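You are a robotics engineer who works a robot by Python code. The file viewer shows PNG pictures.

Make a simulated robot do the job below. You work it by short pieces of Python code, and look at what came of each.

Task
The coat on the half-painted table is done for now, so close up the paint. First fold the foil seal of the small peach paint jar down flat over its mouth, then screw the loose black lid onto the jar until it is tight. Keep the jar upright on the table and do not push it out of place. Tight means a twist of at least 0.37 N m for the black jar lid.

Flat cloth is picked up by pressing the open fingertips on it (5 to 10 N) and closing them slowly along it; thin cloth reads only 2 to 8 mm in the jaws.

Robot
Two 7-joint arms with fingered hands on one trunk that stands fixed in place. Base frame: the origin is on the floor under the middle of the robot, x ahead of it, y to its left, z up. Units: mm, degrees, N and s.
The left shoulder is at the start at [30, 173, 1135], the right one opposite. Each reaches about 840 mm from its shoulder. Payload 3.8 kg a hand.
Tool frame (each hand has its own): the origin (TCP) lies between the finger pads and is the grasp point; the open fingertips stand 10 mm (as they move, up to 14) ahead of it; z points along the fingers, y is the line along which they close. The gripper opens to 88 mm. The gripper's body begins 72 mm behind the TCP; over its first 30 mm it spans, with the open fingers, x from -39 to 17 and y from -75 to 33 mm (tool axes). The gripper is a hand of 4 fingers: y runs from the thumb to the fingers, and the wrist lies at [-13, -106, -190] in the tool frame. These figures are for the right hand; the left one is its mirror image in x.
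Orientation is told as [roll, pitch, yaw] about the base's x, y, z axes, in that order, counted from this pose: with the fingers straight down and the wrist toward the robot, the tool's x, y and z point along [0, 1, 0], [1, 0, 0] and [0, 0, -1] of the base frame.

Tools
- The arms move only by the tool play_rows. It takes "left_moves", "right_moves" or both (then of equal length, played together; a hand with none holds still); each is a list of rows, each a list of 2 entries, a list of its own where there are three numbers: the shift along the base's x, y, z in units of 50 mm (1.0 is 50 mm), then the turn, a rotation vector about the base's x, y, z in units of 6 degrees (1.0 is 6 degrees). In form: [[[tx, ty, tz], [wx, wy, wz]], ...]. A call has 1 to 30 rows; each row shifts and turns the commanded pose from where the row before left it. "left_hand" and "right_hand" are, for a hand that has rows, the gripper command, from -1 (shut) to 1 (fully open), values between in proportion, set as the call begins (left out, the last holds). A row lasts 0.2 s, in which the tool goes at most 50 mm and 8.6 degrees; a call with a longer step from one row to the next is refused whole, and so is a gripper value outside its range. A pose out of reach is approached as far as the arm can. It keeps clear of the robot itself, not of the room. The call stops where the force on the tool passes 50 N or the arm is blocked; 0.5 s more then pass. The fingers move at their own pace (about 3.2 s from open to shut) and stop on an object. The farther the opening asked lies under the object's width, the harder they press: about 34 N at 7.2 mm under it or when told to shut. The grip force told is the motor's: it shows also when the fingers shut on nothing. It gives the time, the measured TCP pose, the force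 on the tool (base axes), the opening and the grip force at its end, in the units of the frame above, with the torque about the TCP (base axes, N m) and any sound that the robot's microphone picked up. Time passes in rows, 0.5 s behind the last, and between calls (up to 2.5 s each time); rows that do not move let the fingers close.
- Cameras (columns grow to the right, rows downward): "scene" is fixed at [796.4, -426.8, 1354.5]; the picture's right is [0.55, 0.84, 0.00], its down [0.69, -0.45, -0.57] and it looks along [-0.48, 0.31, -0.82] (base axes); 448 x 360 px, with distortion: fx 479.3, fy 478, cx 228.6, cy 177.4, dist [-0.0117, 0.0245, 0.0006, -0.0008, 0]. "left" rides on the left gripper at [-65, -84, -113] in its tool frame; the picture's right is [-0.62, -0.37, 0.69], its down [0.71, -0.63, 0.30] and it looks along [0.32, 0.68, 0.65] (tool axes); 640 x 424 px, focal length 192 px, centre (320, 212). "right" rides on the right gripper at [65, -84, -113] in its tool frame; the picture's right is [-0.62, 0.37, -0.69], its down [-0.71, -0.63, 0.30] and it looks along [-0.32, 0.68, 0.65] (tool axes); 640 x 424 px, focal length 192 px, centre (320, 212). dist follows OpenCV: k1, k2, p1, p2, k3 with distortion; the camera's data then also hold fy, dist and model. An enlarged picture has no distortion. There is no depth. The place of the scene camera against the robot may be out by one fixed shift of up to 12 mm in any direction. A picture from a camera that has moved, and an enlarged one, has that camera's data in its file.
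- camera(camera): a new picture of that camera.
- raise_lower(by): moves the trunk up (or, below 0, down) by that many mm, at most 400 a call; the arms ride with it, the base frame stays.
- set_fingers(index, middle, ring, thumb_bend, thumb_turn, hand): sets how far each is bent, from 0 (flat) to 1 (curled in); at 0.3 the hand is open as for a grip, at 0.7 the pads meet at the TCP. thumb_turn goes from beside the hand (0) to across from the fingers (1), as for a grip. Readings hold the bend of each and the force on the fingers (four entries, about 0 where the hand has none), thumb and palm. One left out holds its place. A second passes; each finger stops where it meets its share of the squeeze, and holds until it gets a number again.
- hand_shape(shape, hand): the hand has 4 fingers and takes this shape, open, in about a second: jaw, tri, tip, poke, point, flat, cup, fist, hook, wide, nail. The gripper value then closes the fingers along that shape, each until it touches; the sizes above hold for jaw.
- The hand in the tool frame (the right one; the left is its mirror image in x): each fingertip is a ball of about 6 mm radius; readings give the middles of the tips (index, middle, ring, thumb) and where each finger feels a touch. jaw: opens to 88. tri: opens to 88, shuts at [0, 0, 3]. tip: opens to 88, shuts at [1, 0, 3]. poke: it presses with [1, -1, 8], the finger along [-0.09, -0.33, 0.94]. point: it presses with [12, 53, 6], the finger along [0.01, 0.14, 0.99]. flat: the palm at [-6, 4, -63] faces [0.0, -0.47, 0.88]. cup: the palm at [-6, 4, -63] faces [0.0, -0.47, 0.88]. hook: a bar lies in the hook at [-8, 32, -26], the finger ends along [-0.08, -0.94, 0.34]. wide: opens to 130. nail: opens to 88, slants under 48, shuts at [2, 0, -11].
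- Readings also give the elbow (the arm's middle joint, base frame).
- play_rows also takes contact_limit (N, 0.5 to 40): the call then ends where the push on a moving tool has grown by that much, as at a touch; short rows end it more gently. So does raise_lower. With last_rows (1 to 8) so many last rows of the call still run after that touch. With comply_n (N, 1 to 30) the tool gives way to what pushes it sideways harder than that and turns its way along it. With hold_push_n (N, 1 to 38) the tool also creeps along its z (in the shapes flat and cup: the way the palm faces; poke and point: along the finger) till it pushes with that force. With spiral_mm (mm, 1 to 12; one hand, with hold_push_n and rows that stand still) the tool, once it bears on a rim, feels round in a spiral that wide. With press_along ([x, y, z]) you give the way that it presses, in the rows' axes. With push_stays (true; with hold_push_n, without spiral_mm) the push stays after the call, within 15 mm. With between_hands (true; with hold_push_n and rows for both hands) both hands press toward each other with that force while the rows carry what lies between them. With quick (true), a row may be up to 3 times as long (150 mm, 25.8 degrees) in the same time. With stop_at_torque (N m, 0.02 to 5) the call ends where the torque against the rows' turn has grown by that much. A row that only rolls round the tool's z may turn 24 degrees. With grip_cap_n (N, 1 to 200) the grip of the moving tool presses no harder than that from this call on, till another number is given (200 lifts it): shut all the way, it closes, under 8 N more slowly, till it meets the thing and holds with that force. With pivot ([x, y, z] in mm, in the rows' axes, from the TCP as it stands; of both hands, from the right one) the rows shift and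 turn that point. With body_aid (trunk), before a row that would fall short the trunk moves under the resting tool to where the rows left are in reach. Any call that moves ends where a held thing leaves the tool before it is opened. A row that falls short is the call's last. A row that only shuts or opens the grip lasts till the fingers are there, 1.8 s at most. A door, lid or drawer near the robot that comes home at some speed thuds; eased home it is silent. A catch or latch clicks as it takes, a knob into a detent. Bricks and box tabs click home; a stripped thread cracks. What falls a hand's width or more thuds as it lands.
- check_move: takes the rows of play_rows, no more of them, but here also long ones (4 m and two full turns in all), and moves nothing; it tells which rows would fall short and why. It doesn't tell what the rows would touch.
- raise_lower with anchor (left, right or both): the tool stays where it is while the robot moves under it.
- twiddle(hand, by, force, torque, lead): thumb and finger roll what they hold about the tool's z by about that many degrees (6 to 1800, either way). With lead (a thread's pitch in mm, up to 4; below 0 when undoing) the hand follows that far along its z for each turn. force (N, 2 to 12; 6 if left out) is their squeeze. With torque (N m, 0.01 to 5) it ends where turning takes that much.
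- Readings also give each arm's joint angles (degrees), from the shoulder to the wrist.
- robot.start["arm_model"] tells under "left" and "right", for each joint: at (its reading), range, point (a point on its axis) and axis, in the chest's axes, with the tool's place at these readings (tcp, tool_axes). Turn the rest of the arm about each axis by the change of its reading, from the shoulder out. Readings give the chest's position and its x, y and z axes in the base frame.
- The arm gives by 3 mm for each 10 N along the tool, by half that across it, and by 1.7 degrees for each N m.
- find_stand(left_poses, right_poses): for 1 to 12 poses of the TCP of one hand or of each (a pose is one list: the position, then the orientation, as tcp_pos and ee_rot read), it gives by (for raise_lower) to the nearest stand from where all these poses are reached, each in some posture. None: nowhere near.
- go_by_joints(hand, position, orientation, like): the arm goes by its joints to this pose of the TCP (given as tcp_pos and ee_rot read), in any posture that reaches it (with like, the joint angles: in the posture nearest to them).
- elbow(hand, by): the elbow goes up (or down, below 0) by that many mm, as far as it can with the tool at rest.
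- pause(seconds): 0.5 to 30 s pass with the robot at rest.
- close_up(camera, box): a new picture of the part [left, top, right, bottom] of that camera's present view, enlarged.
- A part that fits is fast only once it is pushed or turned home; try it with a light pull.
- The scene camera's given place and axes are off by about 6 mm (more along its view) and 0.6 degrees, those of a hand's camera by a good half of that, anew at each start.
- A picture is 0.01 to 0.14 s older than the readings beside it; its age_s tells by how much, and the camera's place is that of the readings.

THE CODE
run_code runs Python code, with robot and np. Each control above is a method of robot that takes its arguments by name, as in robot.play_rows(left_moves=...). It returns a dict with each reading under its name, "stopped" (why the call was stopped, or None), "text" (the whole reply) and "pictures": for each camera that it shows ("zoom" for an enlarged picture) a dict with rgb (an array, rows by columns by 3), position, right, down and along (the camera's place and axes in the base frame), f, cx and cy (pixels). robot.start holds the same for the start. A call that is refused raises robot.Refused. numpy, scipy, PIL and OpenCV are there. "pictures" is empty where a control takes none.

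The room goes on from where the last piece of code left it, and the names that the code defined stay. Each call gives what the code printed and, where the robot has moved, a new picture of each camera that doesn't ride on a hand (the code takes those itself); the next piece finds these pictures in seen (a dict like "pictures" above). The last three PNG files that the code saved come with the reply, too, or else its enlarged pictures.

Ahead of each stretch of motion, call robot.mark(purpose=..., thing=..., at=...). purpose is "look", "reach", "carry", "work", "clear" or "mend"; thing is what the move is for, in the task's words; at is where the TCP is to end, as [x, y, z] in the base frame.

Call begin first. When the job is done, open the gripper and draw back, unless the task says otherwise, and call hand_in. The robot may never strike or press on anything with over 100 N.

Request:
begin()

```text
The code runs in /workdir/runs/start0.
time: 0.0
left_tcp_pos: [492.2, -63.2, 943.4]
left_ee_rot: [0.0, 0.0, 0.1]
left_ft_force: [-0.4, -0.2, -0.5]
left_wrist_torque: [0.02, 0.02, 0.0]
left_grip_width: 87.9
left_grasp_force: 0.1
left_shape: jaw
left_bend: [0.3, 0.3, 0.3, 0.3, 0.97]
left_finger forces: [0.1, 0.0, 0.0, 0.0, 0.0, 0.0]
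left_fingertips: [[-5.1, 48.4, 2.0], [9.6, 50.7, 2.1], [23.3, 49.6, 0.3], [0.1, -50.4, 1.1]]
left_joint angles: [-37.6, 49.5, -8.9, 108.9, 85.2, -27.3, -64.2]
left_elbow: [244.2, 86.2, 1363.2]
right_tcp_pos: [343.2, -359.2, 898.3]
right_ee_rot: [-0.1, 0.0, 0.1]
right_ft_force: [-1.1, -0.7, 0.1]
right_wrist_torque: [-0.04, -0.01, -0.02]
right_grip_width: 87.6
right_grasp_force: 0.1
right_shape: jaw
right_bend: [0.3, 0.3, 0.3, 0.3, 0.97]
right_finger forces: [0.0, 0.0, 0.0, 0.1, 0.1, 0.0]
right_fingertips: [[4.3, 49.7, 1.8], [-9.0, 50.4, 2.4], [-23.1, 49.9, 0.0], [0.5, -49.6, 0.8]]
right_joint angles: [32.6, 21.2, -12.8, 137.8, -42.6, -25.1, -3.8]
right_elbow: [152.9, -350.6, 1377.2]
trunk travel left (down, up): [-142.0, 448.0]
chest position: [0.2, -0.2, 1134.5]
chest axes: [[1.0, 0.0, -0.0002], [0.0, 1.0, 0.0001], [0.0002, -0.0001, 1.0]]
at 0 s; pictures: scene
```

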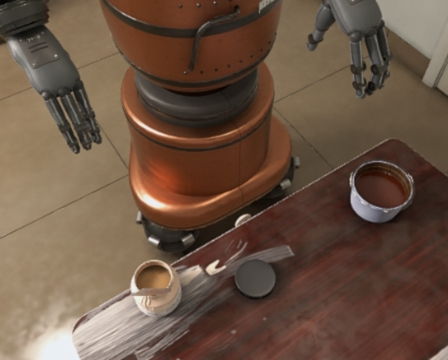

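```python
from PIL import Image
import cv2, json
print(robot.start.keys())
print({k:v for k,v in robot.start['pictures']['scene'].items() if k!='rgb'})
print(robot.start['arm_model'])
def sv(p,name,s=1):
    im=Image.fromarray(p['rgb'].astype(np.uint8))
    if s!=1: im=im.resize((int(im.width*s),int(im.height*s)),Image.LANCZOS)
    im.save(name)
z1=robot.close_up(camera='scene',box=[115,245,205,325])['pictures']['zoom']; sv(z1,'z1.png')
print({k:v for k,v in z1.items() if k!='rgb'},z1['rgb'].shape)
L0=robot.camera(camera='left')['pictures']['left']; R0=robot.camera(camera='right')['pictures']['right']
sv(L0,'L0.png',2); sv(R0,'R0.png',2)
for p in (L0,R0): print({k:v for k,v in p.items() if k!='rgb'})
```

```text
dict_keys(['stopped', 'text', 'time', 'left_tcp_pos', 'left_ee_rot', 'left_ft_force', 'left_wrist_torque', 'left_grip_width', 'left_grasp_force', 'left_shape', 'left_bend', 'left_finger forces', 'left_fingertips', 'left_joint angles', 'left_elbow', 'right_tcp_pos', 'right_ee_rot', 'right_ft_force', 'right_wrist_torque', 'right_grip_width', 'right_grasp_force', 'right_shape', 'right_bend', 'right_finger forces', 'right_fingertips', 'right_joint angles', 'right_elbow', 'trunk travel left (down, up)', 'chest position', 'chest axes', 'pictures', 'arm_model'])
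{'position': array([ 796.4, -426.8, 1354.5]), 'right': array([0.5476, 0.8368, 0.    ]), 'down': array([ 0.6854, -0.4485, -0.5736]), 'along': array([-0.48  ,  0.3141, -0.8191]), 'f': 479.3, 'cx': 228.6, 'cy': 177.4, 'fy': 478.0, 'dist': array([-0.0117,  0.0245,  0.0006, -0.0008,  0.    ]), 'model': 'radial', 'age_s': 0.023}
{'left': {'at': [-37.57, 49.53, -8.92, 108.87, 85.19, -27.31, -64.2], 'range': [[-129.0, 129.0], [-84.0, 118.0], [-147.0, 147.0], [2.0, 147.0], [-164.0, 164.0], [-115.0, 115.0], [-172.0, 172.0]], 'point': [[29.8, 119.4, -148.3], [29.7, 173.6, 0.2], [88.0, 153.0, 74.6], [245.5, 86.8, 226.4], [308.4, 34.4, 166.1], [384.4, -49.2, -1.7], [426.5, -49.2, -57.6]], 'axis': [[-0.0002, 0.343, 0.9393], [0.6099, 0.7445, -0.2717], [-0.6028, 0.2131, -0.7689], [0.5227, 0.8336, -0.1787], [-0.3756, 0.4133, 0.8296], [-0.7189, 0.435, -0.5422], [-0.6021, 0.0001, 0.7984]], 'slides': [False, False, False, False, False, False, False], 'tcp': [490.4, -61.8, -191.5], 'tool_axes': [[-0.0001, 1.0, -0.0002], [1.0, 0.0001, 0.0004], [0.0004, -0.0002, -1.0]]}, 'right': {'at': [32.62, 21.23, -12.83, 137.83, -42.6, -25.08, -3.81], 'range': [[-129.0, 129.0], [-84.0, 118.0], [-147.0, 147.0], [2.0, 147.0], [-164.0, 164.0], [-115.0, 115.0], [-172.0, 172.0]], 'point': [[29.8, -119.1, -148.3], [29.7, -173.3, 0.3], [59.2, -221.9, 78.5], [150.9, -353.7, 241.1], [194.9, -376.7, 152.4], [237.0, -371.2, -45.5], [279.2, -371.3, -101.4]], 'axis': [[0.0002, 0.3428, -0.9394], [0.5391, 0.7912, 0.2888], [0.3048, -0.5029, 0.8088], [0.7, 0.6942, 0.1679], [0.2078, 0.027, -0.9778], [0.0528, 0.9979, 0.0387], [0.6022, -0.0009, -0.7983]], 'slides': [False, False, False, False, False, False, False], 'tcp': [343.0, -358.8, -235.3], 'tool_axes': [[-0.0002, 1.0, -0.0013], [1.0, 0.0002, 0.0005], [0.0005, -0.0013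, -1.0]]}}
{'position': array([ 796.4, -426.8, 1354.5]), 'right': array([0.5476, 0.8368, 0.    ]), 'down': array([ 0.6854, -0.4485, -0.5736]), 'along': array([-0.48  ,  0.3141, -0.8191]), 'f': 2140.8, 'cx': 530.3, 'cy': -302.8, 'age_s': 0.023} (358, 448, 3)
{'position': array([ 406.8, -127. , 1056.8]), 'right': array([-0.3684, -0.6196, -0.6931]), 'down': array([-0.629 ,  0.7151, -0.3049]), 'along': array([ 0.6845,  0.3237, -0.6532]), 'f': 191.6, 'cx': 320.0, 'cy': 212.0, 'age_s': 0.039}
{'position': array([ 258.8, -293.2, 1010.8]), 'right': array([ 0.3673, -0.6196,  0.6937]), 'down': array([-0.6306, -0.7142, -0.304 ]), 'along': array([ 0.6837, -0.3258, -0.653 ]), 'f': 191.6, 'cx': 320.0, 'cy': 212.0, 'age_s': 0.027}
at 0 s; pictures: z1.png, L0.png, R0.png
```

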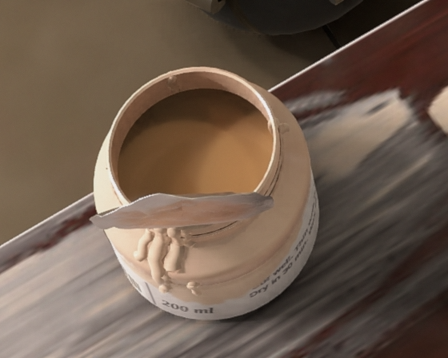

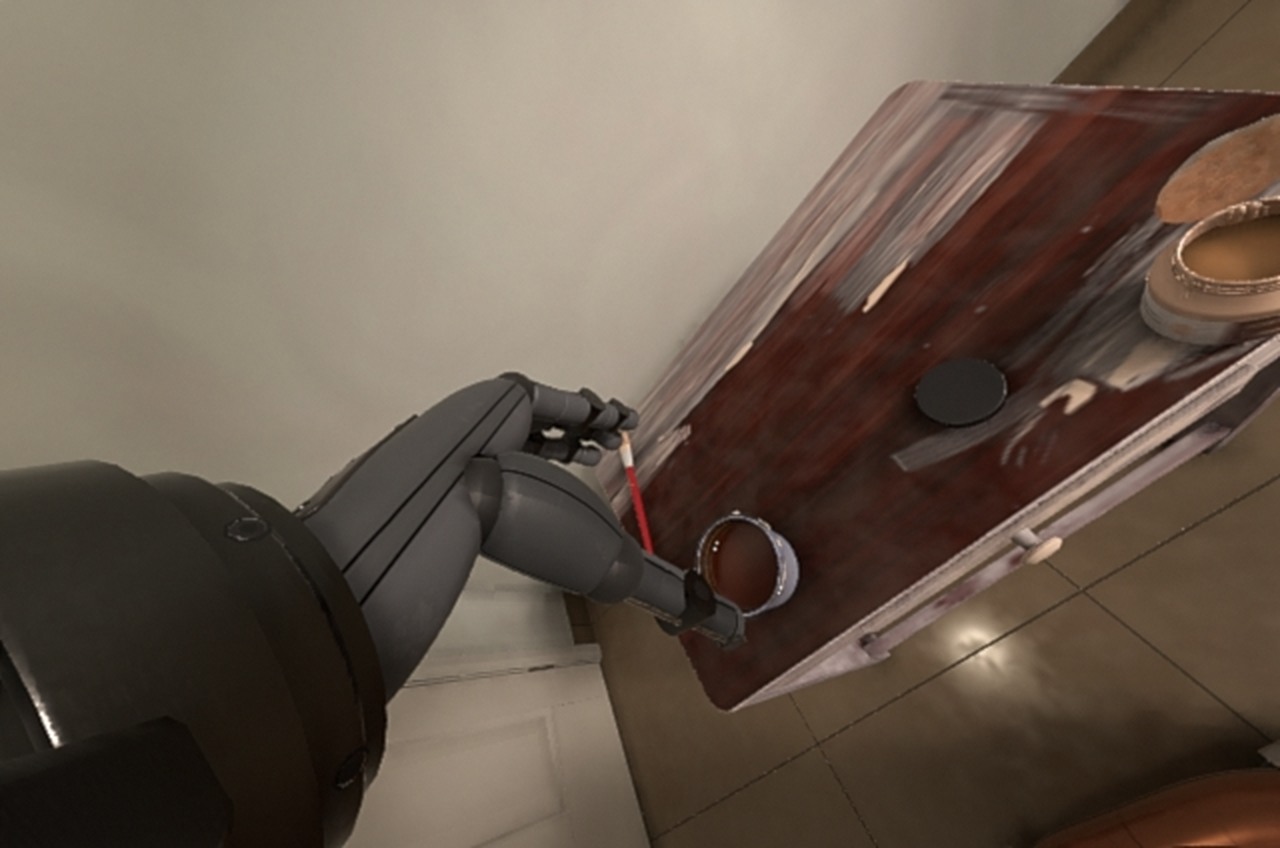

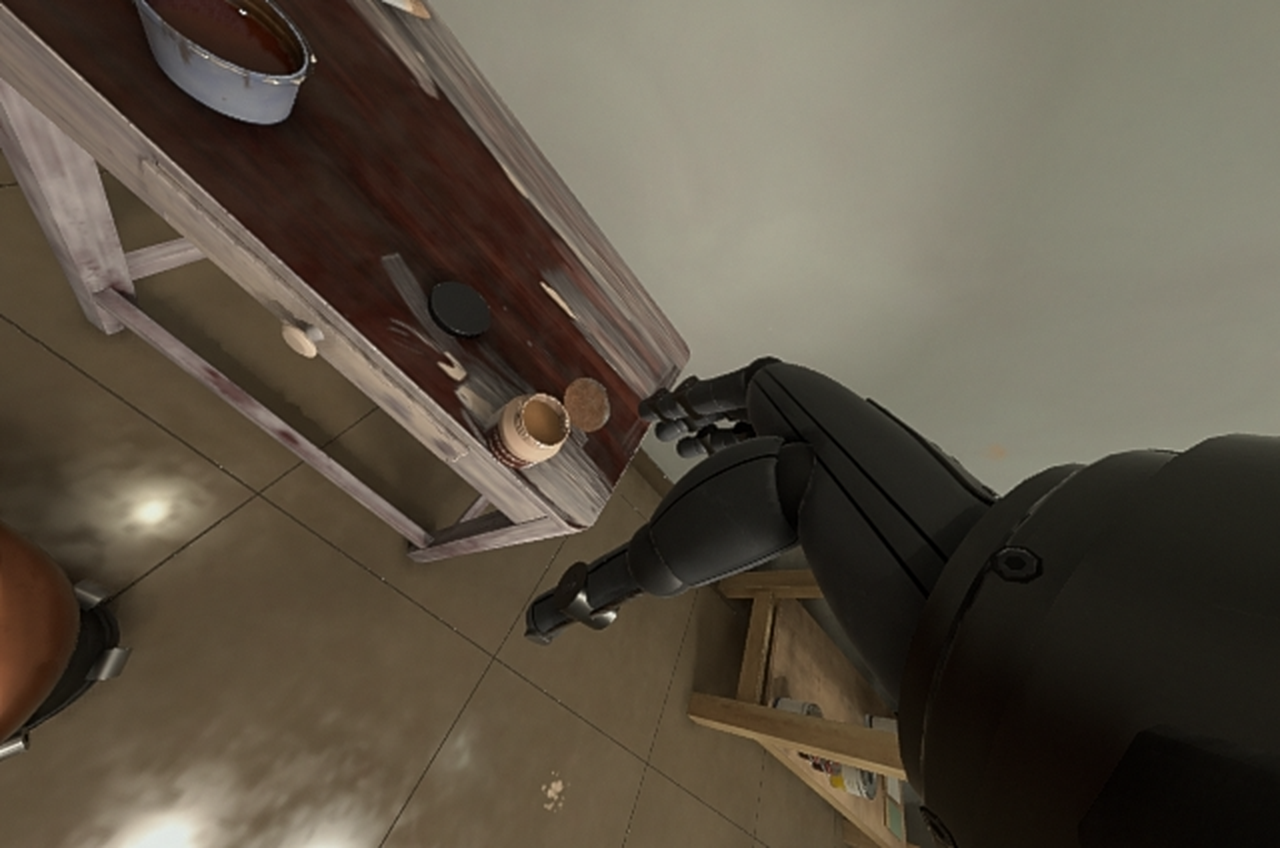

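```python
def cu(cam,box): return robot.close_up(camera=cam,box=box)['pictures']['zoom']
def info(p): print({k:v for k,v in p.items() if k!='rgb'},p['rgb'].shape)
zS=cu('scene',[120,255,195,318]); zR=cu('right',[225,175,330,245]); zL=cu('left',[490,50,640,180])
for p in (zS,zR,zL): info(p)
sv(zS,'a.png',2.5); sv(zR,'b.png',2); sv(zL,'c.png',2)
```

```text
{'position': array([ 796.4, -426.8, 1354.5]), 'right': array([0.5476, 0.8368, 0.    ]), 'down': array([ 0.6854, -0.4485, -0.5736]), 'along': array([-0.48  ,  0.3141, -0.8191]), 'f': 2716.6, 'cx': 626.8, 'cy': -440.8, 'age_s': 0.023} (358, 448, 3)
{'position': array([ 258.8, -293.2, 1010.8]), 'right': array([ 0.3673, -0.6196,  0.6937]), 'down': array([-0.6306, -0.7142, -0.304 ]), 'along': array([ 0.6837, -0.3258, -0.653 ]), 'f': 1160.4, 'cx': 577.4, 'cy': 224.1, 'age_s': 0.027} (424, 640, 3)
{'position': array([ 406.8, -127. , 1056.8]), 'right': array([-0.3684, -0.6196, -0.6931]), 'down': array([-0.629 ,  0.7151, -0.3049]), 'along': array([ 0.6845,  0.3237, -0.6532]), 'f': 624.8, 'cx': -403.7, 'cy': 528.4, 'age_s': 0.039} (424, 640, 3)
at 0 s; pictures: a.png, b.png, c.png
```

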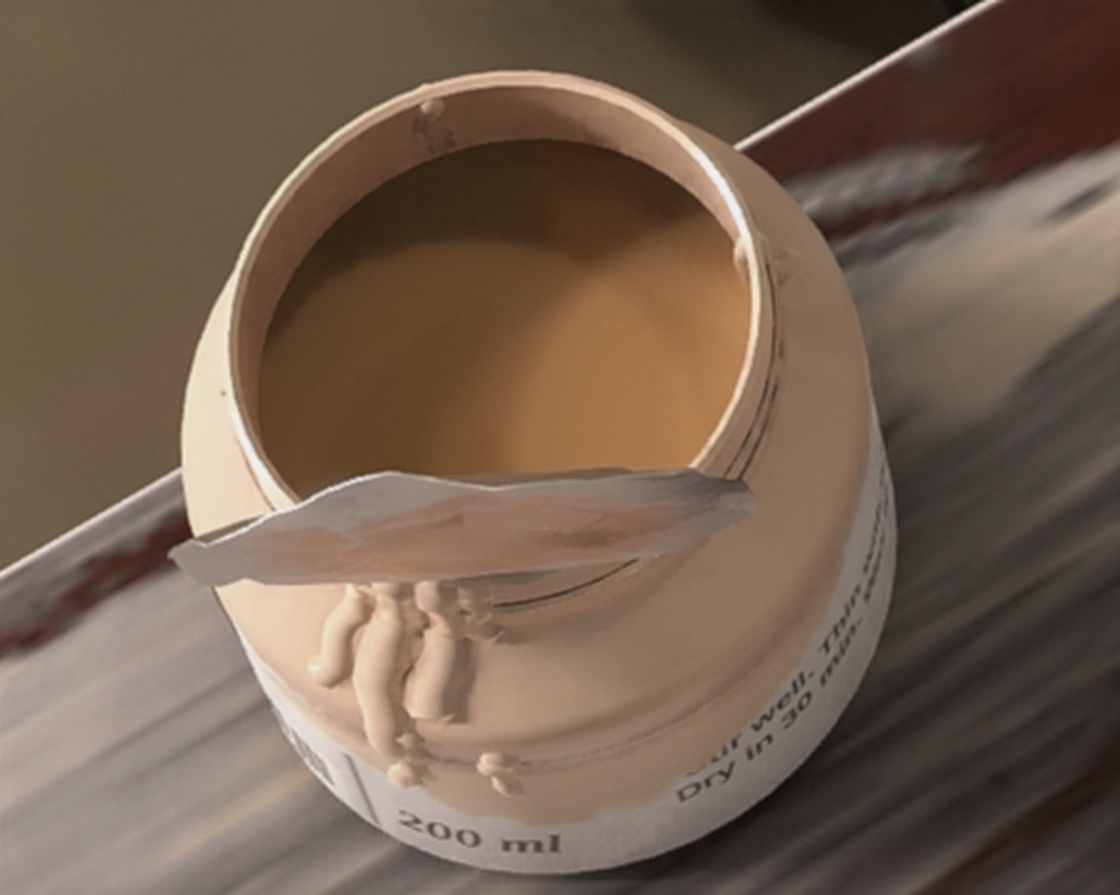

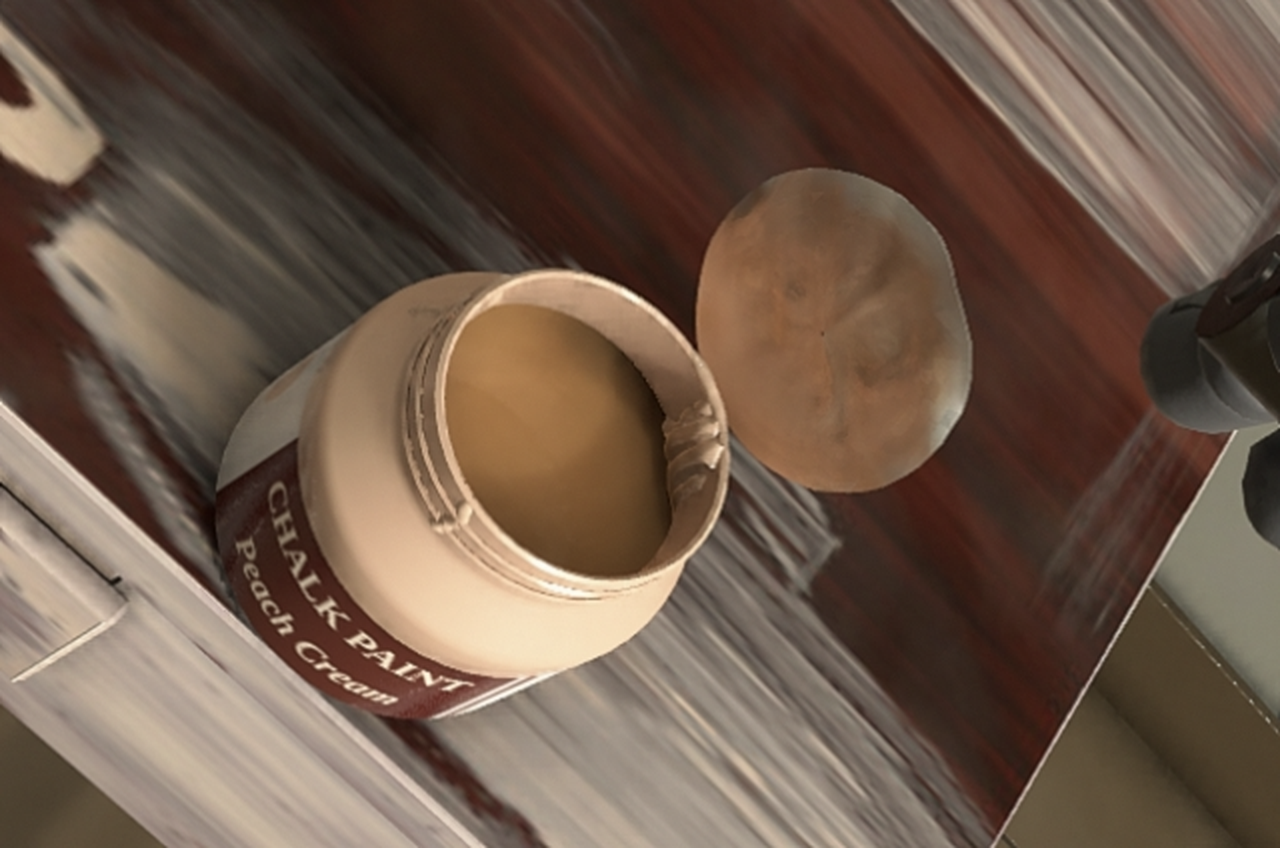

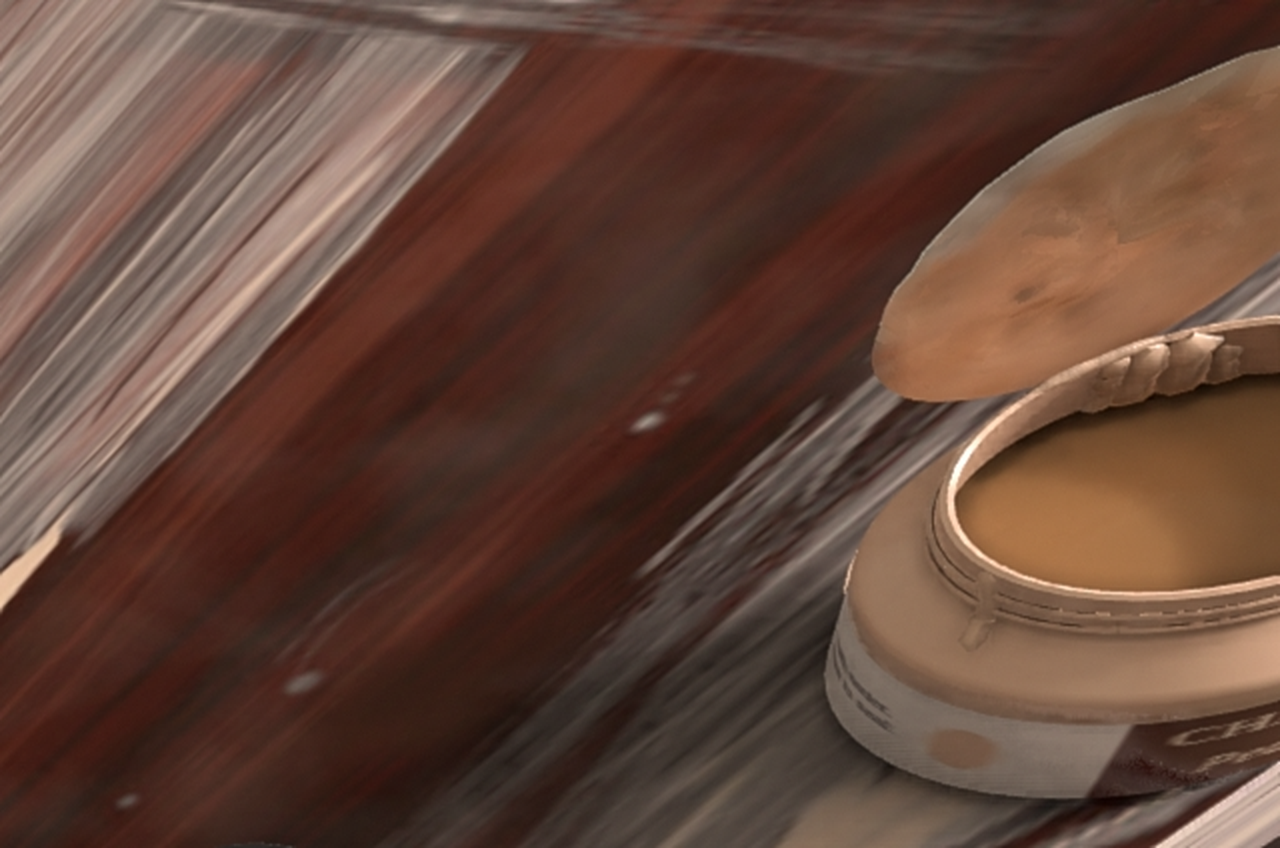

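```python
from scipy.optimize import least_squares
from scipy.spatial.transform import Rotation as Rot
def ray(p,u,v,s=1):
    u=(u+0.5)/s-0.5; v=(v+0.5)/s-0.5
    d=p['along']+p['right']*(u-p['cx'])/p['f']+p['down']*(v-p['cy'])/p.get('fy',p['f'])
    return np.array(p['position'],float),d/np.linalg.norm(d)
def atz(p,u,v,z,s=1):
    o,d=ray(p,u,v,s); return o+d*(z-o[2])/d[2]
def proj(p,X,s=1):
    X=np.atleast_2d(X)-p['position']; w=X@p['along']
    return np.c_[((X@p['right'])/w*p['f']+p['cx']+0.5)*s-0.5,((X@p['down'])/w*p.get('fy',p['f'])+p['cy']+0.5)*s-0.5]
def tri(rs):
    A=np.zeros((3,3));b=np.zeros(3)
    for o,d in rs:
        M=np.eye(3)-np.outer(d,d);A+=M;b+=M@o
    X=np.linalg.solve(A,b); return X,[round(float(np.linalg.norm(np.cross(X-o,d))),1) for o,d in rs]
def circ(P):
    P=np.array(P)[:,:2]; A=np.c_[2*P,np.ones(len(P))]; s=np.linalg.lstsq(A,(P**2).sum(1),rcond=None)[0]
    r=np.sqrt(s[2]+s[0]**2+s[1]**2); return s[:2].round(1),round(r,2),np.std(np.linalg.norm(P-s[:2],axis=1)).round(2)
rimS=[(520,70),(420,88),(330,138),(265,210),(232,300),(228,370),(245,460),(275,505),(620,88),(690,138),(745,210),(767,290),(755,380),(725,445)]
rimR=[(560,269),(500,283),(460,320),(437,380),(437,440),(520,562),(590,587),(640,585),(690,555),(722,505),(730,450),(718,385),(680,328),(620,285)]
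rimL=[(1270,316),(1180,328),(1100,355),(1030,392),(970,445),(945,495),(955,545),(1000,578),(1080,597),(1160,600),(1260,590)]
for z in range(800,880,10):
    print(z,[circ([atz(p,u,v,z,s) for u,v in pts]) for p,pts,s in ((zS,rimS,2.5),(zR,rimR,2),(zL,rimL,2))])
lS=cu('scene',[218,248,293,308]); lR=cu('right',[180,120,286,190]); lL=cu('left',[430,160,536,230])
sv(lS,'a.png',2.5); sv(lR,'b.png',2); sv(lL,'c.png',2)
```

```text
800 [(array([ 546.8, -374.9]), np.float64(23.63), np.float64(0.26)), (array([ 413.3, -336.4]), np.float64(18.64), np.float64(0.29)), (array([ 468.7, -288.1]), np.float64(19.85), np.float64(0.22))]
810 [(array([ 551.3, -375.8]), np.float64(23.2), np.float64(0.25)), (array([ 406. , -334.4]), np.float64(17.76), np.float64(0.28)), (array([ 466.2, -281.8]), np.float64(19.08), np.float64(0.21))]
820 [(array([ 555.8, -376.8]), np.float64(22.77), np.float64(0.25)), (array([ 398.7, -332.3]), np.float64(16.87), np.float64(0.27)), (array([ 463.8, -275.5]), np.float64(18.3), np.float64(0.2))]
830 [(array([ 560.3, -377.7]), np.float64(22.35), np.float64(0.25)), (array([ 391.3, -330.3]), np.float64(15.99), np.float64(0.25)), (array([ 461.4, -269.2]), np.float64(17.53), np.float64(0.19))]
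840 [(array([ 564.8, -378.6]), np.float64(21.92), np.float64(0.24)), (array([ 384. , -328.2]), np.float64(15.1), np.float64(0.24)), (array([ 459., -263.]), np.float64(16.76), np.float64(0.18))]
850 [(array([ 569.3, -379.6]), np.float64(21.5), np.float64(0.24)), (array([ 376.7, -326.2]), np.float64(14.22), np.float64(0.22)), (array([ 456.6, -256.7]), np.float64(15.98), np.float64(0.17))]
860 [(array([ 573.8, -380.5]), np.float64(21.07), np.float64(0.23)), (array([ 369.3, -324.1]), np.float64(13.34), np.float64(0.21)), (array([ 454.2, -250.4]), np.float64(15.21), np.float64(0.17))]
870 [(array([ 578.3, -381.4]), np.float64(20.64), np.float64(0.23)), (array([ 362. , -322.1]), np.float64(12.45), np.float64(0.2)), (array([ 451.8, -244.2]), np.float64(14.44), np.float64(0.16))]
at 0 s; pictures: a.png, b.png, c.png
```

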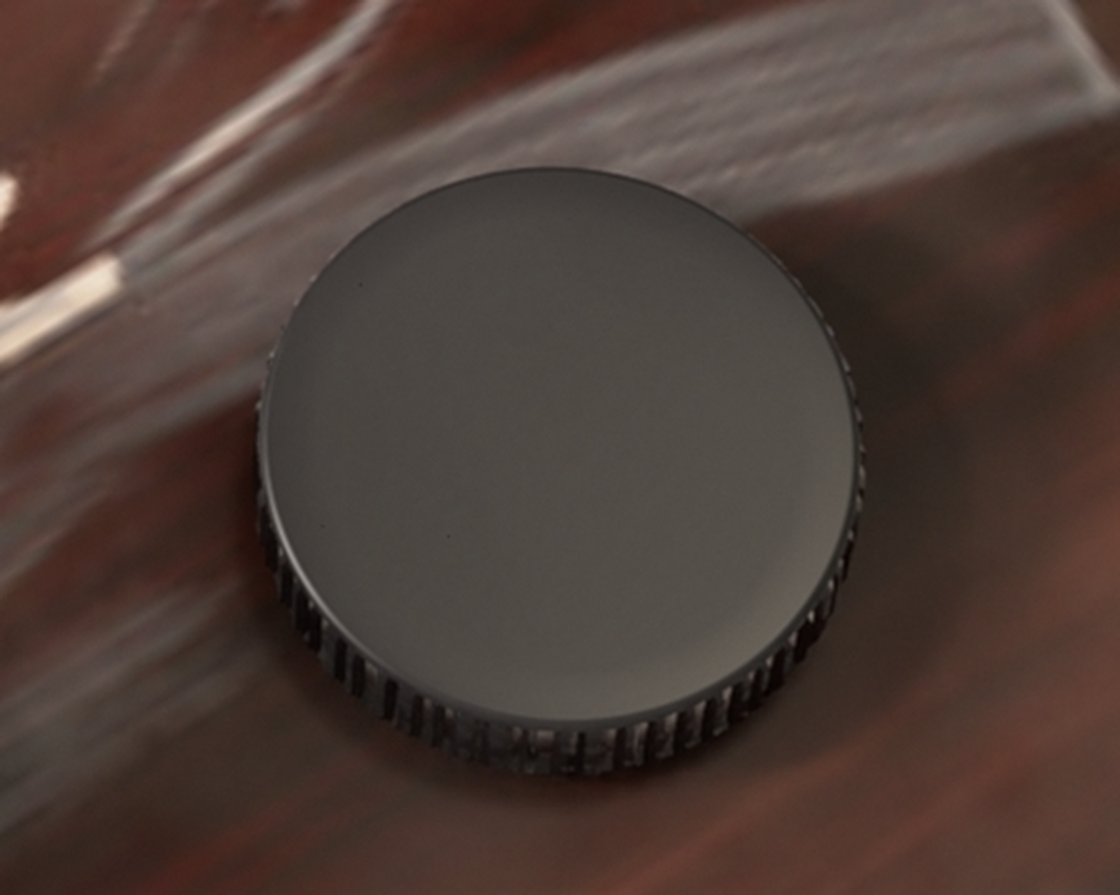

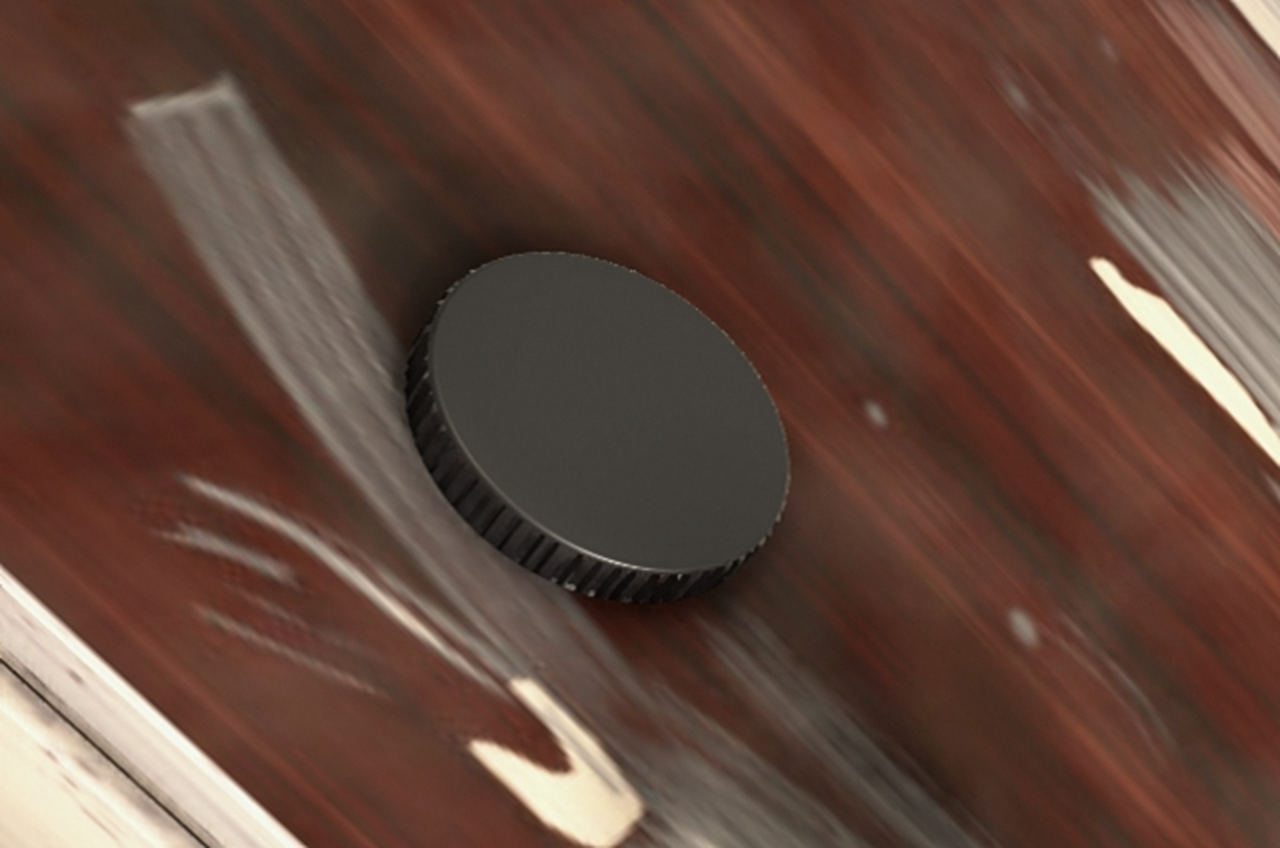

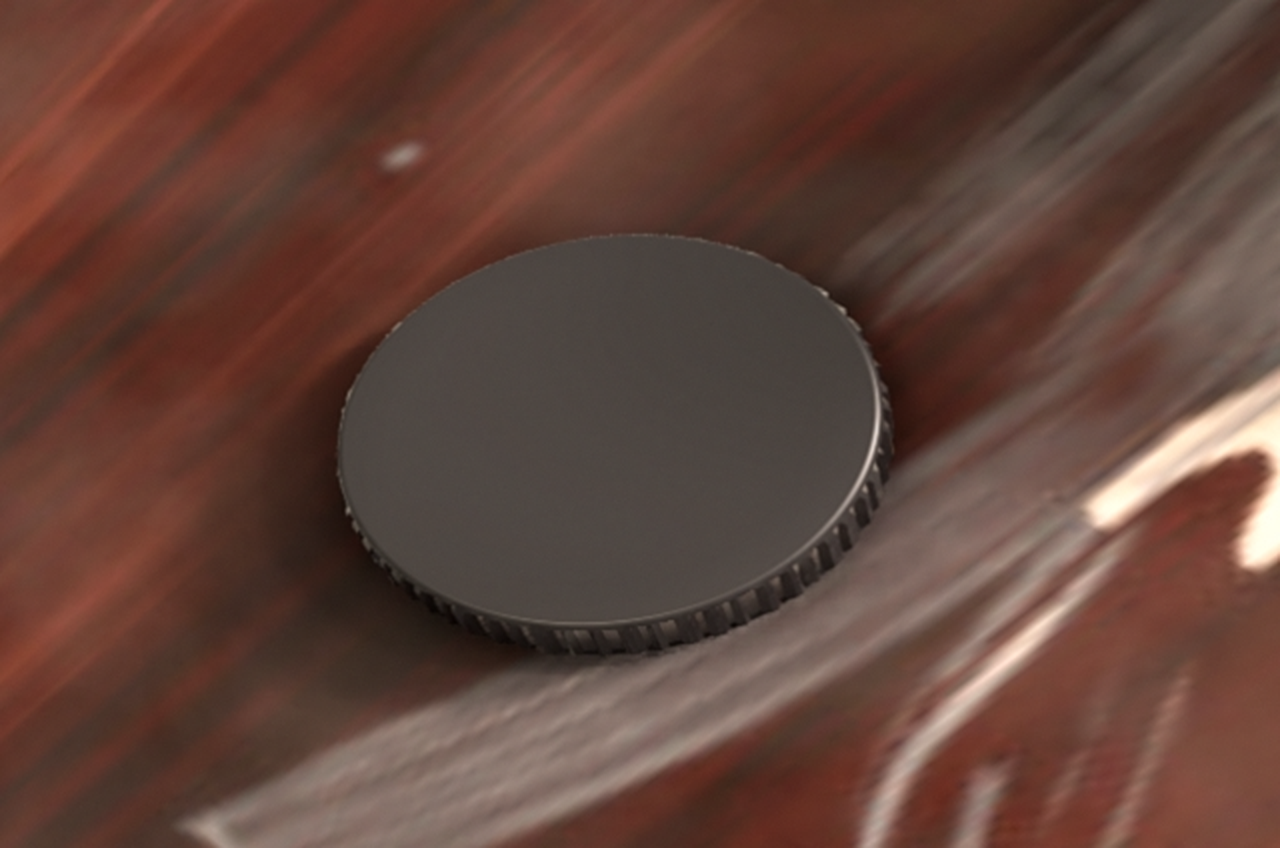

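```python
for z in range(660,720,10):
    print(z,[circ([atz(p,u,v,z,s) for u,v in pts]) for p,pts,s in ((zS,rimS,2.5),(zR,rimR,2),(zL,rimL,2))])
lidS=[(550,166),(440,186),(350,240),(290,320),(263,430),(280,545),(340,640),(440,705),(570,727),(700,700),(800,615),(850,520),(858,420),(820,310),(750,232),(660,183)]
lidR=[(545,251),(480,267),(440,315),(430,365),(450,430),(510,505),(590,555),(665,573),(740,560),(780,515),(790,465),(770,390),(710,317),(630,269)]
lidL=[(640,234),(530,250),(440,292),(370,355),(339,440),(360,530),(440,597),(560,626),(690,612),(790,562),(860,490),(880,410),(850,320),(760,254)]
for z in range(610,660,10):
    print(z,[circ([atz(p,u,v,z,s) for u,v in pts]) for p,pts,s in ((lS,lidS,2.5),(lR,lidR,2),(lL,lidL,2))])
print('spot',tri([ray(lR,876,412,2),ray(lL,402,156,2)]))
print('spot2',tri([ray(lR,1023,627,2),ray(zL,302,683,2)]))
print('corner',tri([ray(lR,520,682,2),ray(lL,1092,520,2)]),tri([ray(lR,520,682,2),ray(lL,1092,520,2),ray(lS,118,270,2.5)]))
print('corner',tri([ray(lR,228,76,2),ray(lL,182,824,2)]),tri([ray(lR,228,76,2),ray(lL,182,824,2),ray(lS,1118,108,2.5)]))
```

```text
660 [(array([ 483.8, -361.8]), np.float64(29.59), np.float64(0.32)), (array([ 515.9, -365.2]), np.float64(31.02), np.float64(0.49)), (array([ 502.4, -375.9]), np.float64(30.67), np.float64(0.34))]
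670 [(array([ 488.3, -362.7]), np.float64(29.16), np.float64(0.32)), (array([ 508.6, -363.1]), np.float64(30.14), np.float64(0.48)), (array([ 500. , -369.6]), np.float64(29.9), np.float64(0.33))]
680 [(array([ 492.8, -363.6]), np.float64(28.74), np.float64(0.32)), (array([ 501.3, -361.1]), np.float64(29.25), np.float64(0.46)), (array([ 497.6, -363.3]), np.float64(29.12), np.float64(0.32))]
690 [(array([ 497.3, -364.6]), np.float64(28.31), np.float64(0.31)), (array([ 493.9, -359. ]), np.float64(28.37), np.float64(0.45)), (array([ 495.2, -357.1]), np.float64(28.35), np.float64(0.31))]
700 [(array([ 501.8, -365.5]), np.float64(27.89), np.float64(0.31)), (array([ 486.6, -357. ]), np.float64(27.48), np.float64(0.43)), (array([ 492.7, -350.8]), np.float64(27.58), np.float64(0.3))]
710 [(array([ 506.3, -366.5]), np.float64(27.46), np.float64(0.3)), (array([ 479.3, -354.9]), np.float64(26.6), np.float64(0.42)), (array([ 490.3, -344.5]), np.float64(26.81), np.float64(0.29))]
610 [(array([ 553.9, -215. ]), np.float64(33.37), np.float64(0.29)), (array([ 579.1, -212.6]), np.float64(34.38), np.float64(0.2)), (array([ 568., -221.]), np.float64(33.7), np.float64(0.16))]
620 [(array([ 557.2, -217.9]), np.float64(32.92), np.float64(0.28)), (array([ 571.1, -214.6]), np.float64(33.53), np.float64(0.2)), (array([ 564.4, -218.9]), np.float64(32.95), np.float64(0.15))]
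630 [(array([ 560.5, -220.7]), np.float64(32.47), np.float64(0.28)), (array([ 563.1, -216.6]), np.float64(32.67), np.float64(0.19)), (array([ 560.8, -216.8]), np.float64(32.19), np.float64(0.15))]
640 [(array([ 563.7, -223.6]), np.float64(32.02), np.float64(0.28)), (array([ 555.1, -218.6]), np.float64(31.81), np.float64(0.19)), (array([ 557.2, -214.7]), np.float64(31.44), np.float64(0.15))]
650 [(array([ 567. , -226.4]), np.float64(31.58), np.float64(0.27)), (array([ 547.1, -220.6]), np.float64(30.95), np.float64(0.18)), (array([ 553.6, -212.6]), np.float64(30.69), np.float64(0.14))]
spot (array([ 618.77747795, -240.01811861,  620.99451884]), [0.8, 0.8])
spot2 (array([ 610.27463798, -291.22479656,  619.2929182 ]), [0.6, 0.6])
corner (array([ 513.04670345, -242.71249597,  618.33925194]), [0.7, 0.7]) (array([ 513.17705281, -244.09842146,  616.89573624]), [1.6, 1.5, 2.6])
corner (array([ 557.96428962, -135.29463143,  620.82970484]), [0.5, 0.5]) (array([ 558.65801819, -136.9701762 ,  618.11765199]), [2.5, 2.0, 4.2])
at 0 s; pictures: none, as the robot has not moved
```

```python
foilR=[(810,167),(760,185),(720,228),(698,290),(697,340),(735,437),(780,475),(840,492),(900,478),(945,440),(968,390),(971,340),(955,275),(935,225),(880,183)]
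foilL=[(1270,47),(1180,80),(1080,122),(1000,175),(930,245),(885,310),(872,360),(890,390),(940,402),(1020,390),(1180,322),(1270,260)]
J=np.array([496.4,-359.7,686.])
def disc(x,n=360):
    C=x[:3];az,el,r=x[3:6]
    rad=np.array([np.cos(az),np.sin(az),0]); t=np.array([-np.sin(az),np.cos(az),0])
    u=-rad*np.cos(el)+np.array([0,0,1])*np.sin(el)
    a=np.linspace(0,2*np.pi,n)
    return C+r*(np.outer(np.cos(a),u)+np.outer(np.sin(a),t)),u,t
def res(x):
    P,u,t=disc(x); n=np.cross(u,t); out=[]
    for p,pts in ((zR,foilR),(zL,foilL)):
        for a,b in pts:
            o,d=ray(p,a,b,2); X=o+d*((x[:3]-o)@n)/(d@n); out.append(np.linalg.norm(X-x[:3])-x[5])
    return out
s=least_squares(res,[530,-380,710,-0.5,2.0,27]); x=s.x
P,u,t=disc(x); print(x[:3],np.degrees(x[3:5]),x[5],np.std(s.fun)); print('hinge',x[:3]-u*x[5],'top',x[:3]+u*x[5])
from PIL import ImageDraw
def ring(c,r,z,n=90):
    a=np.linspace(0,2*np.pi,n); return np.c_[c[0]+r*np.cos(a),c[1]+r*np.sin(a),np.full(n,z)]
def ov(p,curves,name,s=2,off=np.zeros(3)):
    im=Image.fromarray(p['rgb'].astype(np.uint8)); im=im.resize((int(im.width*s),int(im.height*s)),Image.LANCZOS); d=ImageDraw.Draw(im)
    cols=['lime','cyan','yellow','red','magenta','white','blue']
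    for i,c in enumerate(curves):
        q=proj(p,np.array(c)+off,s)
        if len(q)==1: d.ellipse([q[0,0]-4,q[0,1]-4,q[0,0]+4,q[0,1]+4],outline=cols[i%7])
        else: d.line([tuple(a) for a in q],fill=cols[i%7])
    im.save(name)
cv=[P,ring(J,28.7,686),ring(J,38,620),ring(J,38,660),ring(J,29,675)]
offS=np.array([495.5-496.4,-364.2+359.7,0])
ov(zS,cv,'a.png',2.5,offS);ov(zR,cv,'b.png');ov(zL,cv,'c.png')
```

```text
[ 526.7974364  -375.01165298  713.71266728] [-27.12188499 103.48435716] 28.530170201430323 0.4466186349169673
hinge [ 520.87630983 -371.97880496  685.96897062] top [ 532.71856298 -378.044501    741.45636395]
at 0 s; pictures: a.png, b.png, c.png
```

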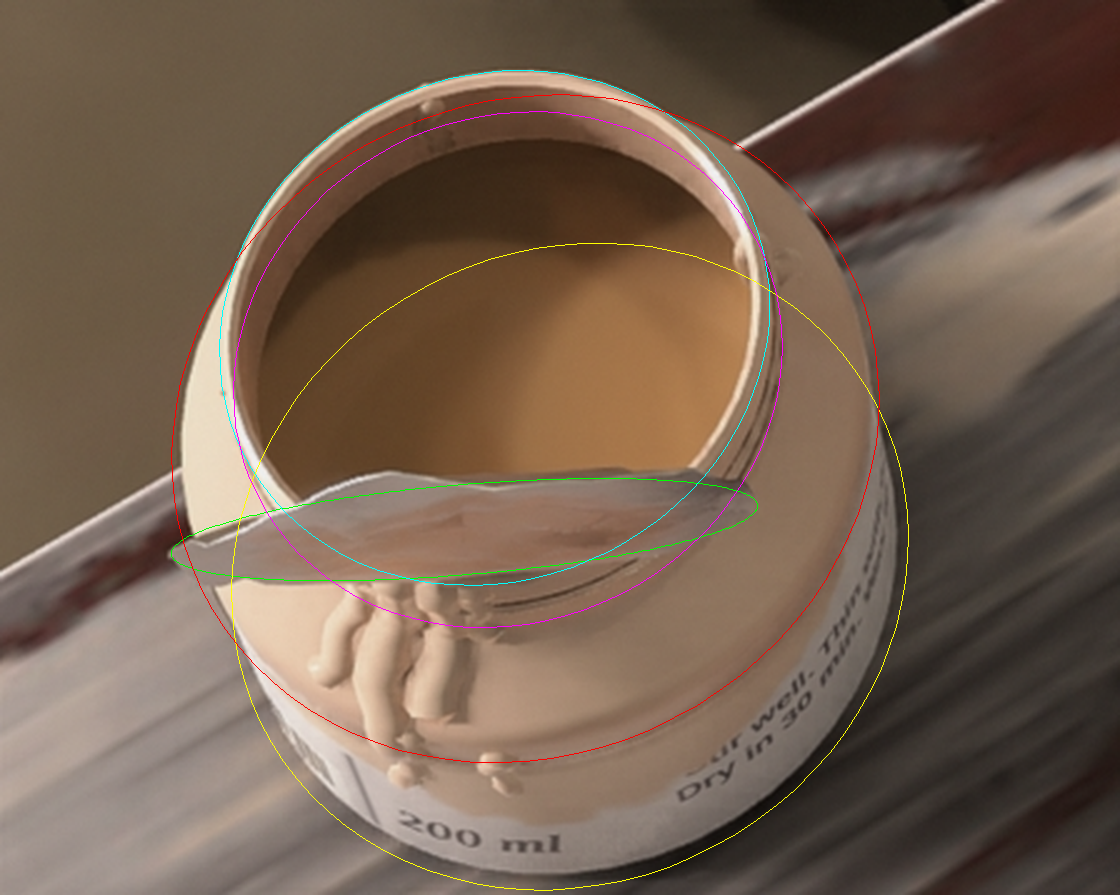

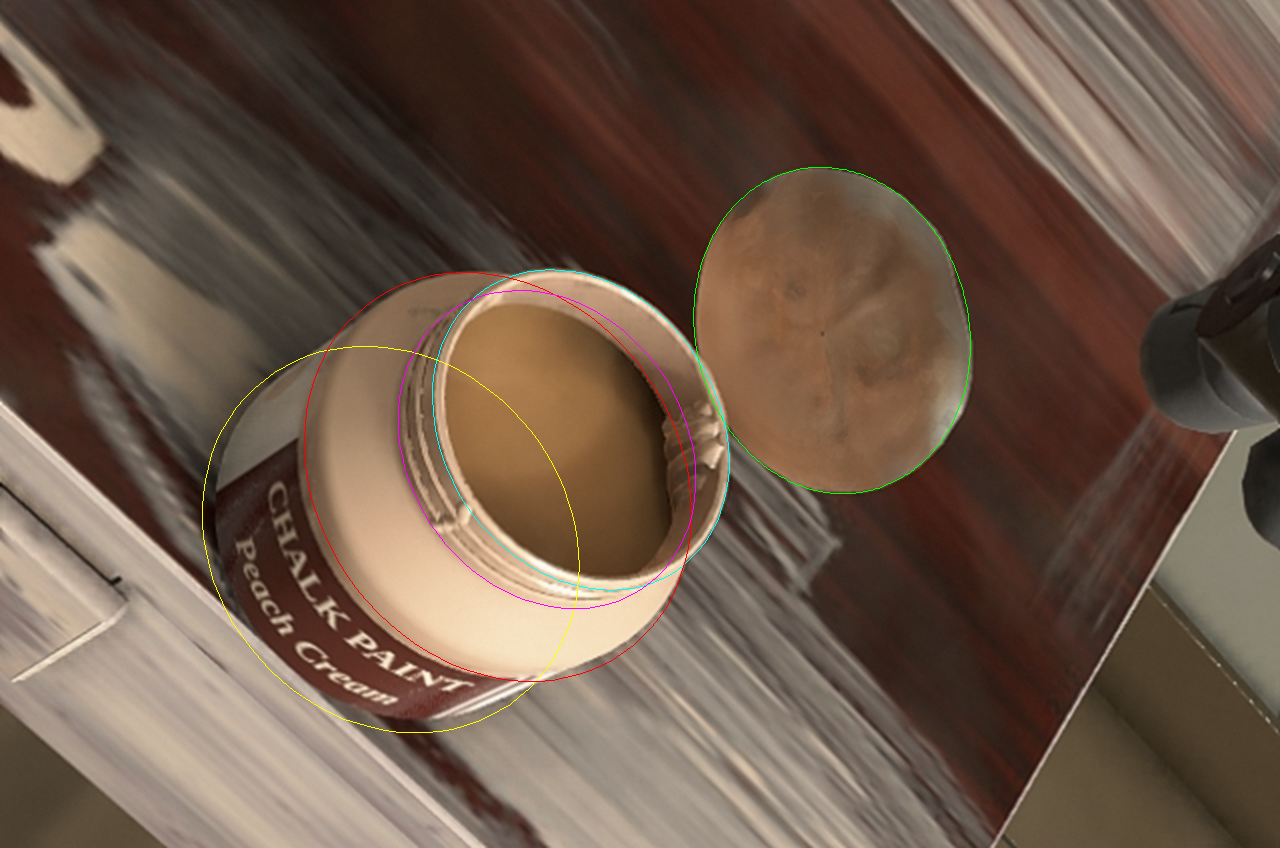

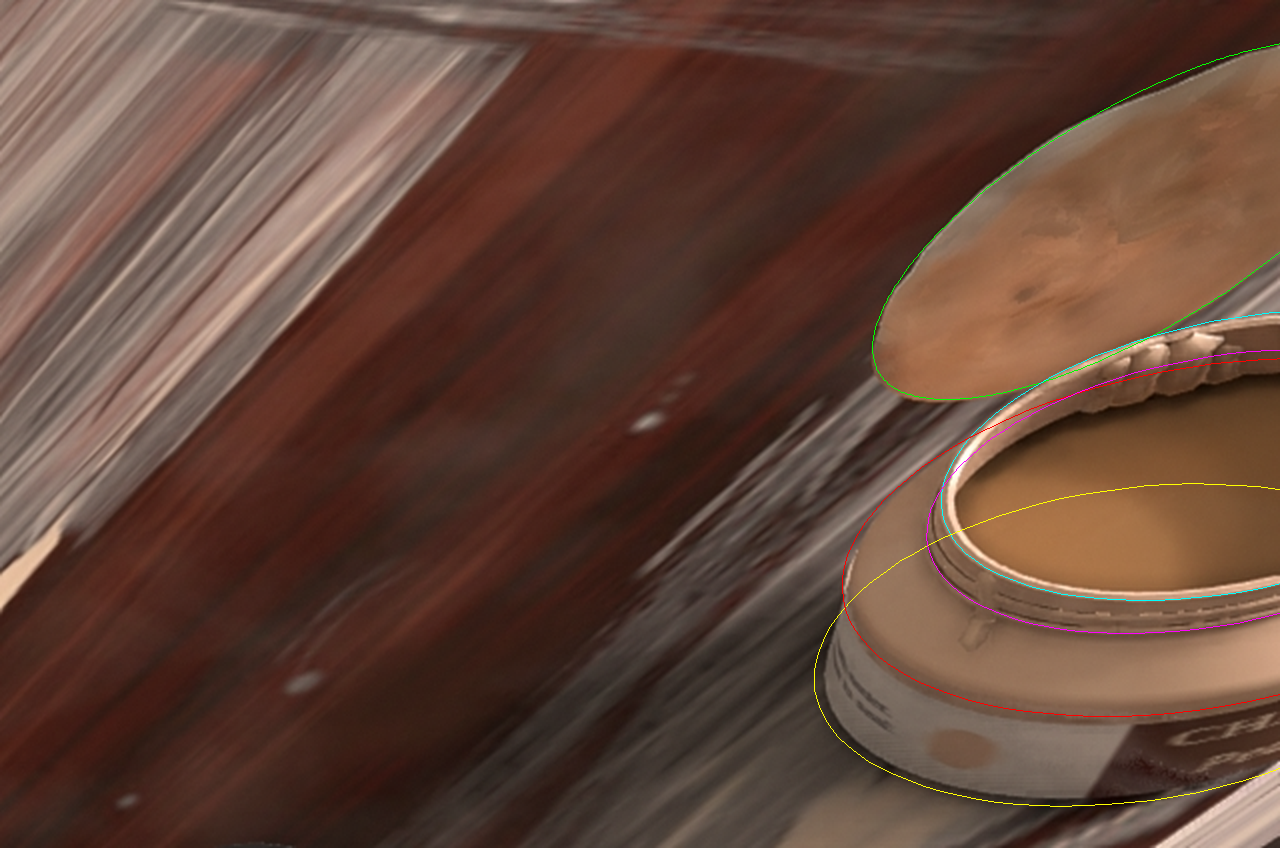

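```python
S0=robot.start['pictures']['scene']
print('front edge',[atz(L0,u,v,620,2).round() for u,v in [(735,708),(900,585),(1100,450),(1270,340)]])
print('front edge R',[atz(R0,u,v,620,2).round() for u,v in [(100,80),(300,275),(480,440),(575,527),(640,440)]])
print('can',tri([ray(L0,740,563,2),ray(S0,382,184)]))
print('knob',tri([ray(L0,1043,550,2),ray(R0,298,340,2)]))
Rb=np.array([[0,1,0],[1,0,0],[0,0,-1.]]).T
def RM(rpy): return Rot.from_euler('xyz',rpy,degrees=True).as_matrix()@Rb
def RPY(R): return Rot.from_matrix(R@Rb.T).as_euler('xyz',degrees=True)
AM=robot.start['arm_model']
def fk(h,q,chest=np.array([0,0,1134.5])):
    m=AM[h]; R=np.eye(3); t=np.zeros(3); pts=[]
    for i in range(7):
        p=np.array(m['point'][i]); a=np.array(m['axis'][i]); a=a/np.linalg.norm(a)
        pts.append(R@p+t+chest)
        Ri=Rot.from_rotvec(a*np.radians(q[i]-m['at'][i])).as_matrix()
        t=R@(p-Ri@p)+t; R=R@Ri
    return R@np.array(m['tcp'])+t+chest, R@np.array(m['tool_axes']).T, pts
def ik(h,P,R,q0,chest):
    rg=np.array(AM[h]['range'])
    def f(q):
        p,r,_=fk(h,q,chest); return np.r_[p-P,Rot.from_matrix(r@R.T).as_rotvec()*300,(q-q0)*0.01]
    s=least_squares(f,np.clip(q0,rg[:,0]+2.1,rg[:,1]-2.1),bounds=(rg[:,0]+2,rg[:,1]-2)); return s.x,np.linalg.norm(s.fun[:6])
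ch=np.array([0,0,1134.5-140])
for roll in (-80,-75,-70,-60):
  for yaw in (0,12,25):
    q,e=ik('left',np.array([496,-360,650.]),RM([roll,0,yaw]),np.array(AM['left']['at']),ch)
    pts=fk('left',q,ch)[2]
    r=robot.find_stand(left_poses=[[496,-360,650,roll,0,yaw]])
    print(roll,yaw,q.round(),round(e,1),pts[3].round(),pts[5].round(),r['text'][:200])
```

```text
front edge [array([460., 164., 620.]), array([467., -56., 620.]), array([ 465., -235.,  620.]), array([ 462., -343.,  620.])]
front edge R [array([470.,  49., 620.]), array([ 464., -122.,  620.]), array([ 465., -332.,  620.]), array([ 466., -481.,  620.]), array([ 645., -501.,  620.])]
can (array([553.66853609,  44.77463447, 675.02845598]), [1.2, 1.2])
knob (array([ 435.62954687, -156.31875452,  580.99166215]), [0.8, 0.8])
-80 0 [ -24.  113.   12.   48.  148.   45. -109.] 0.0 [287.   6. 889.] [ 390. -171.  671.] by: None
-80 12 [-31. 113.   9.  52.  -7. -53.  61.] 0.0 [271. -21. 899.] [ 353. -197.  671.] by: None
-80 25 [-41. 115.   3.  48.  19. -58.  57.] 0.0 [236. -57. 898.] [ 320. -233.  671.] by: None
-75 0 [-23. 110.  15.  53. -29. -41.  62.] 0.0 [296.  12. 903.] [ 390. -173.  687.] by: None
-75 12 [-28. 110.  15.  55.  -7. -50.  51.] 0.0 [283. -10. 908.] [ 354. -200.  687.] by: None
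-75 25 [-40. 112.   7.  52.  20. -56.  50.] 0.0 [247. -53. 913.] [ 321. -236.  687.] by: None
-70 0 [-14. 111.  31.  56. -29. -33.  39.] 0.0 [307.  42. 890.] [ 390. -177.  703.] by: None
-70 12 [-25. 109.  20.  58.  -4. -47.  40.] 0.0 [291.  -1. 915.] [ 354. -203.  703.] by: None
-70 25 [-39. 110.   9.  54.  22. -54.  43.] 0.0 [254. -51. 926.] [ 323. -239.  703.] by: None
-60 0 [ -8. 113.  46.  59.  -8. -28.  -3.] 0.0 [311.  61. 879.] [ 390. -189.  734.] by: None
-60 12 [-25. 106.  24.  61.   8. -43.  21.] 0.0 [298.   2. 932.] [ 357. -215.  734.] by: -100.0
-60 25 [-40. 106.  10.  56.  33. -49.  29.] 0.0 [257. -53. 948.] [ 328. -250.  734.] by: None
at 0 s; pictures: scene
```

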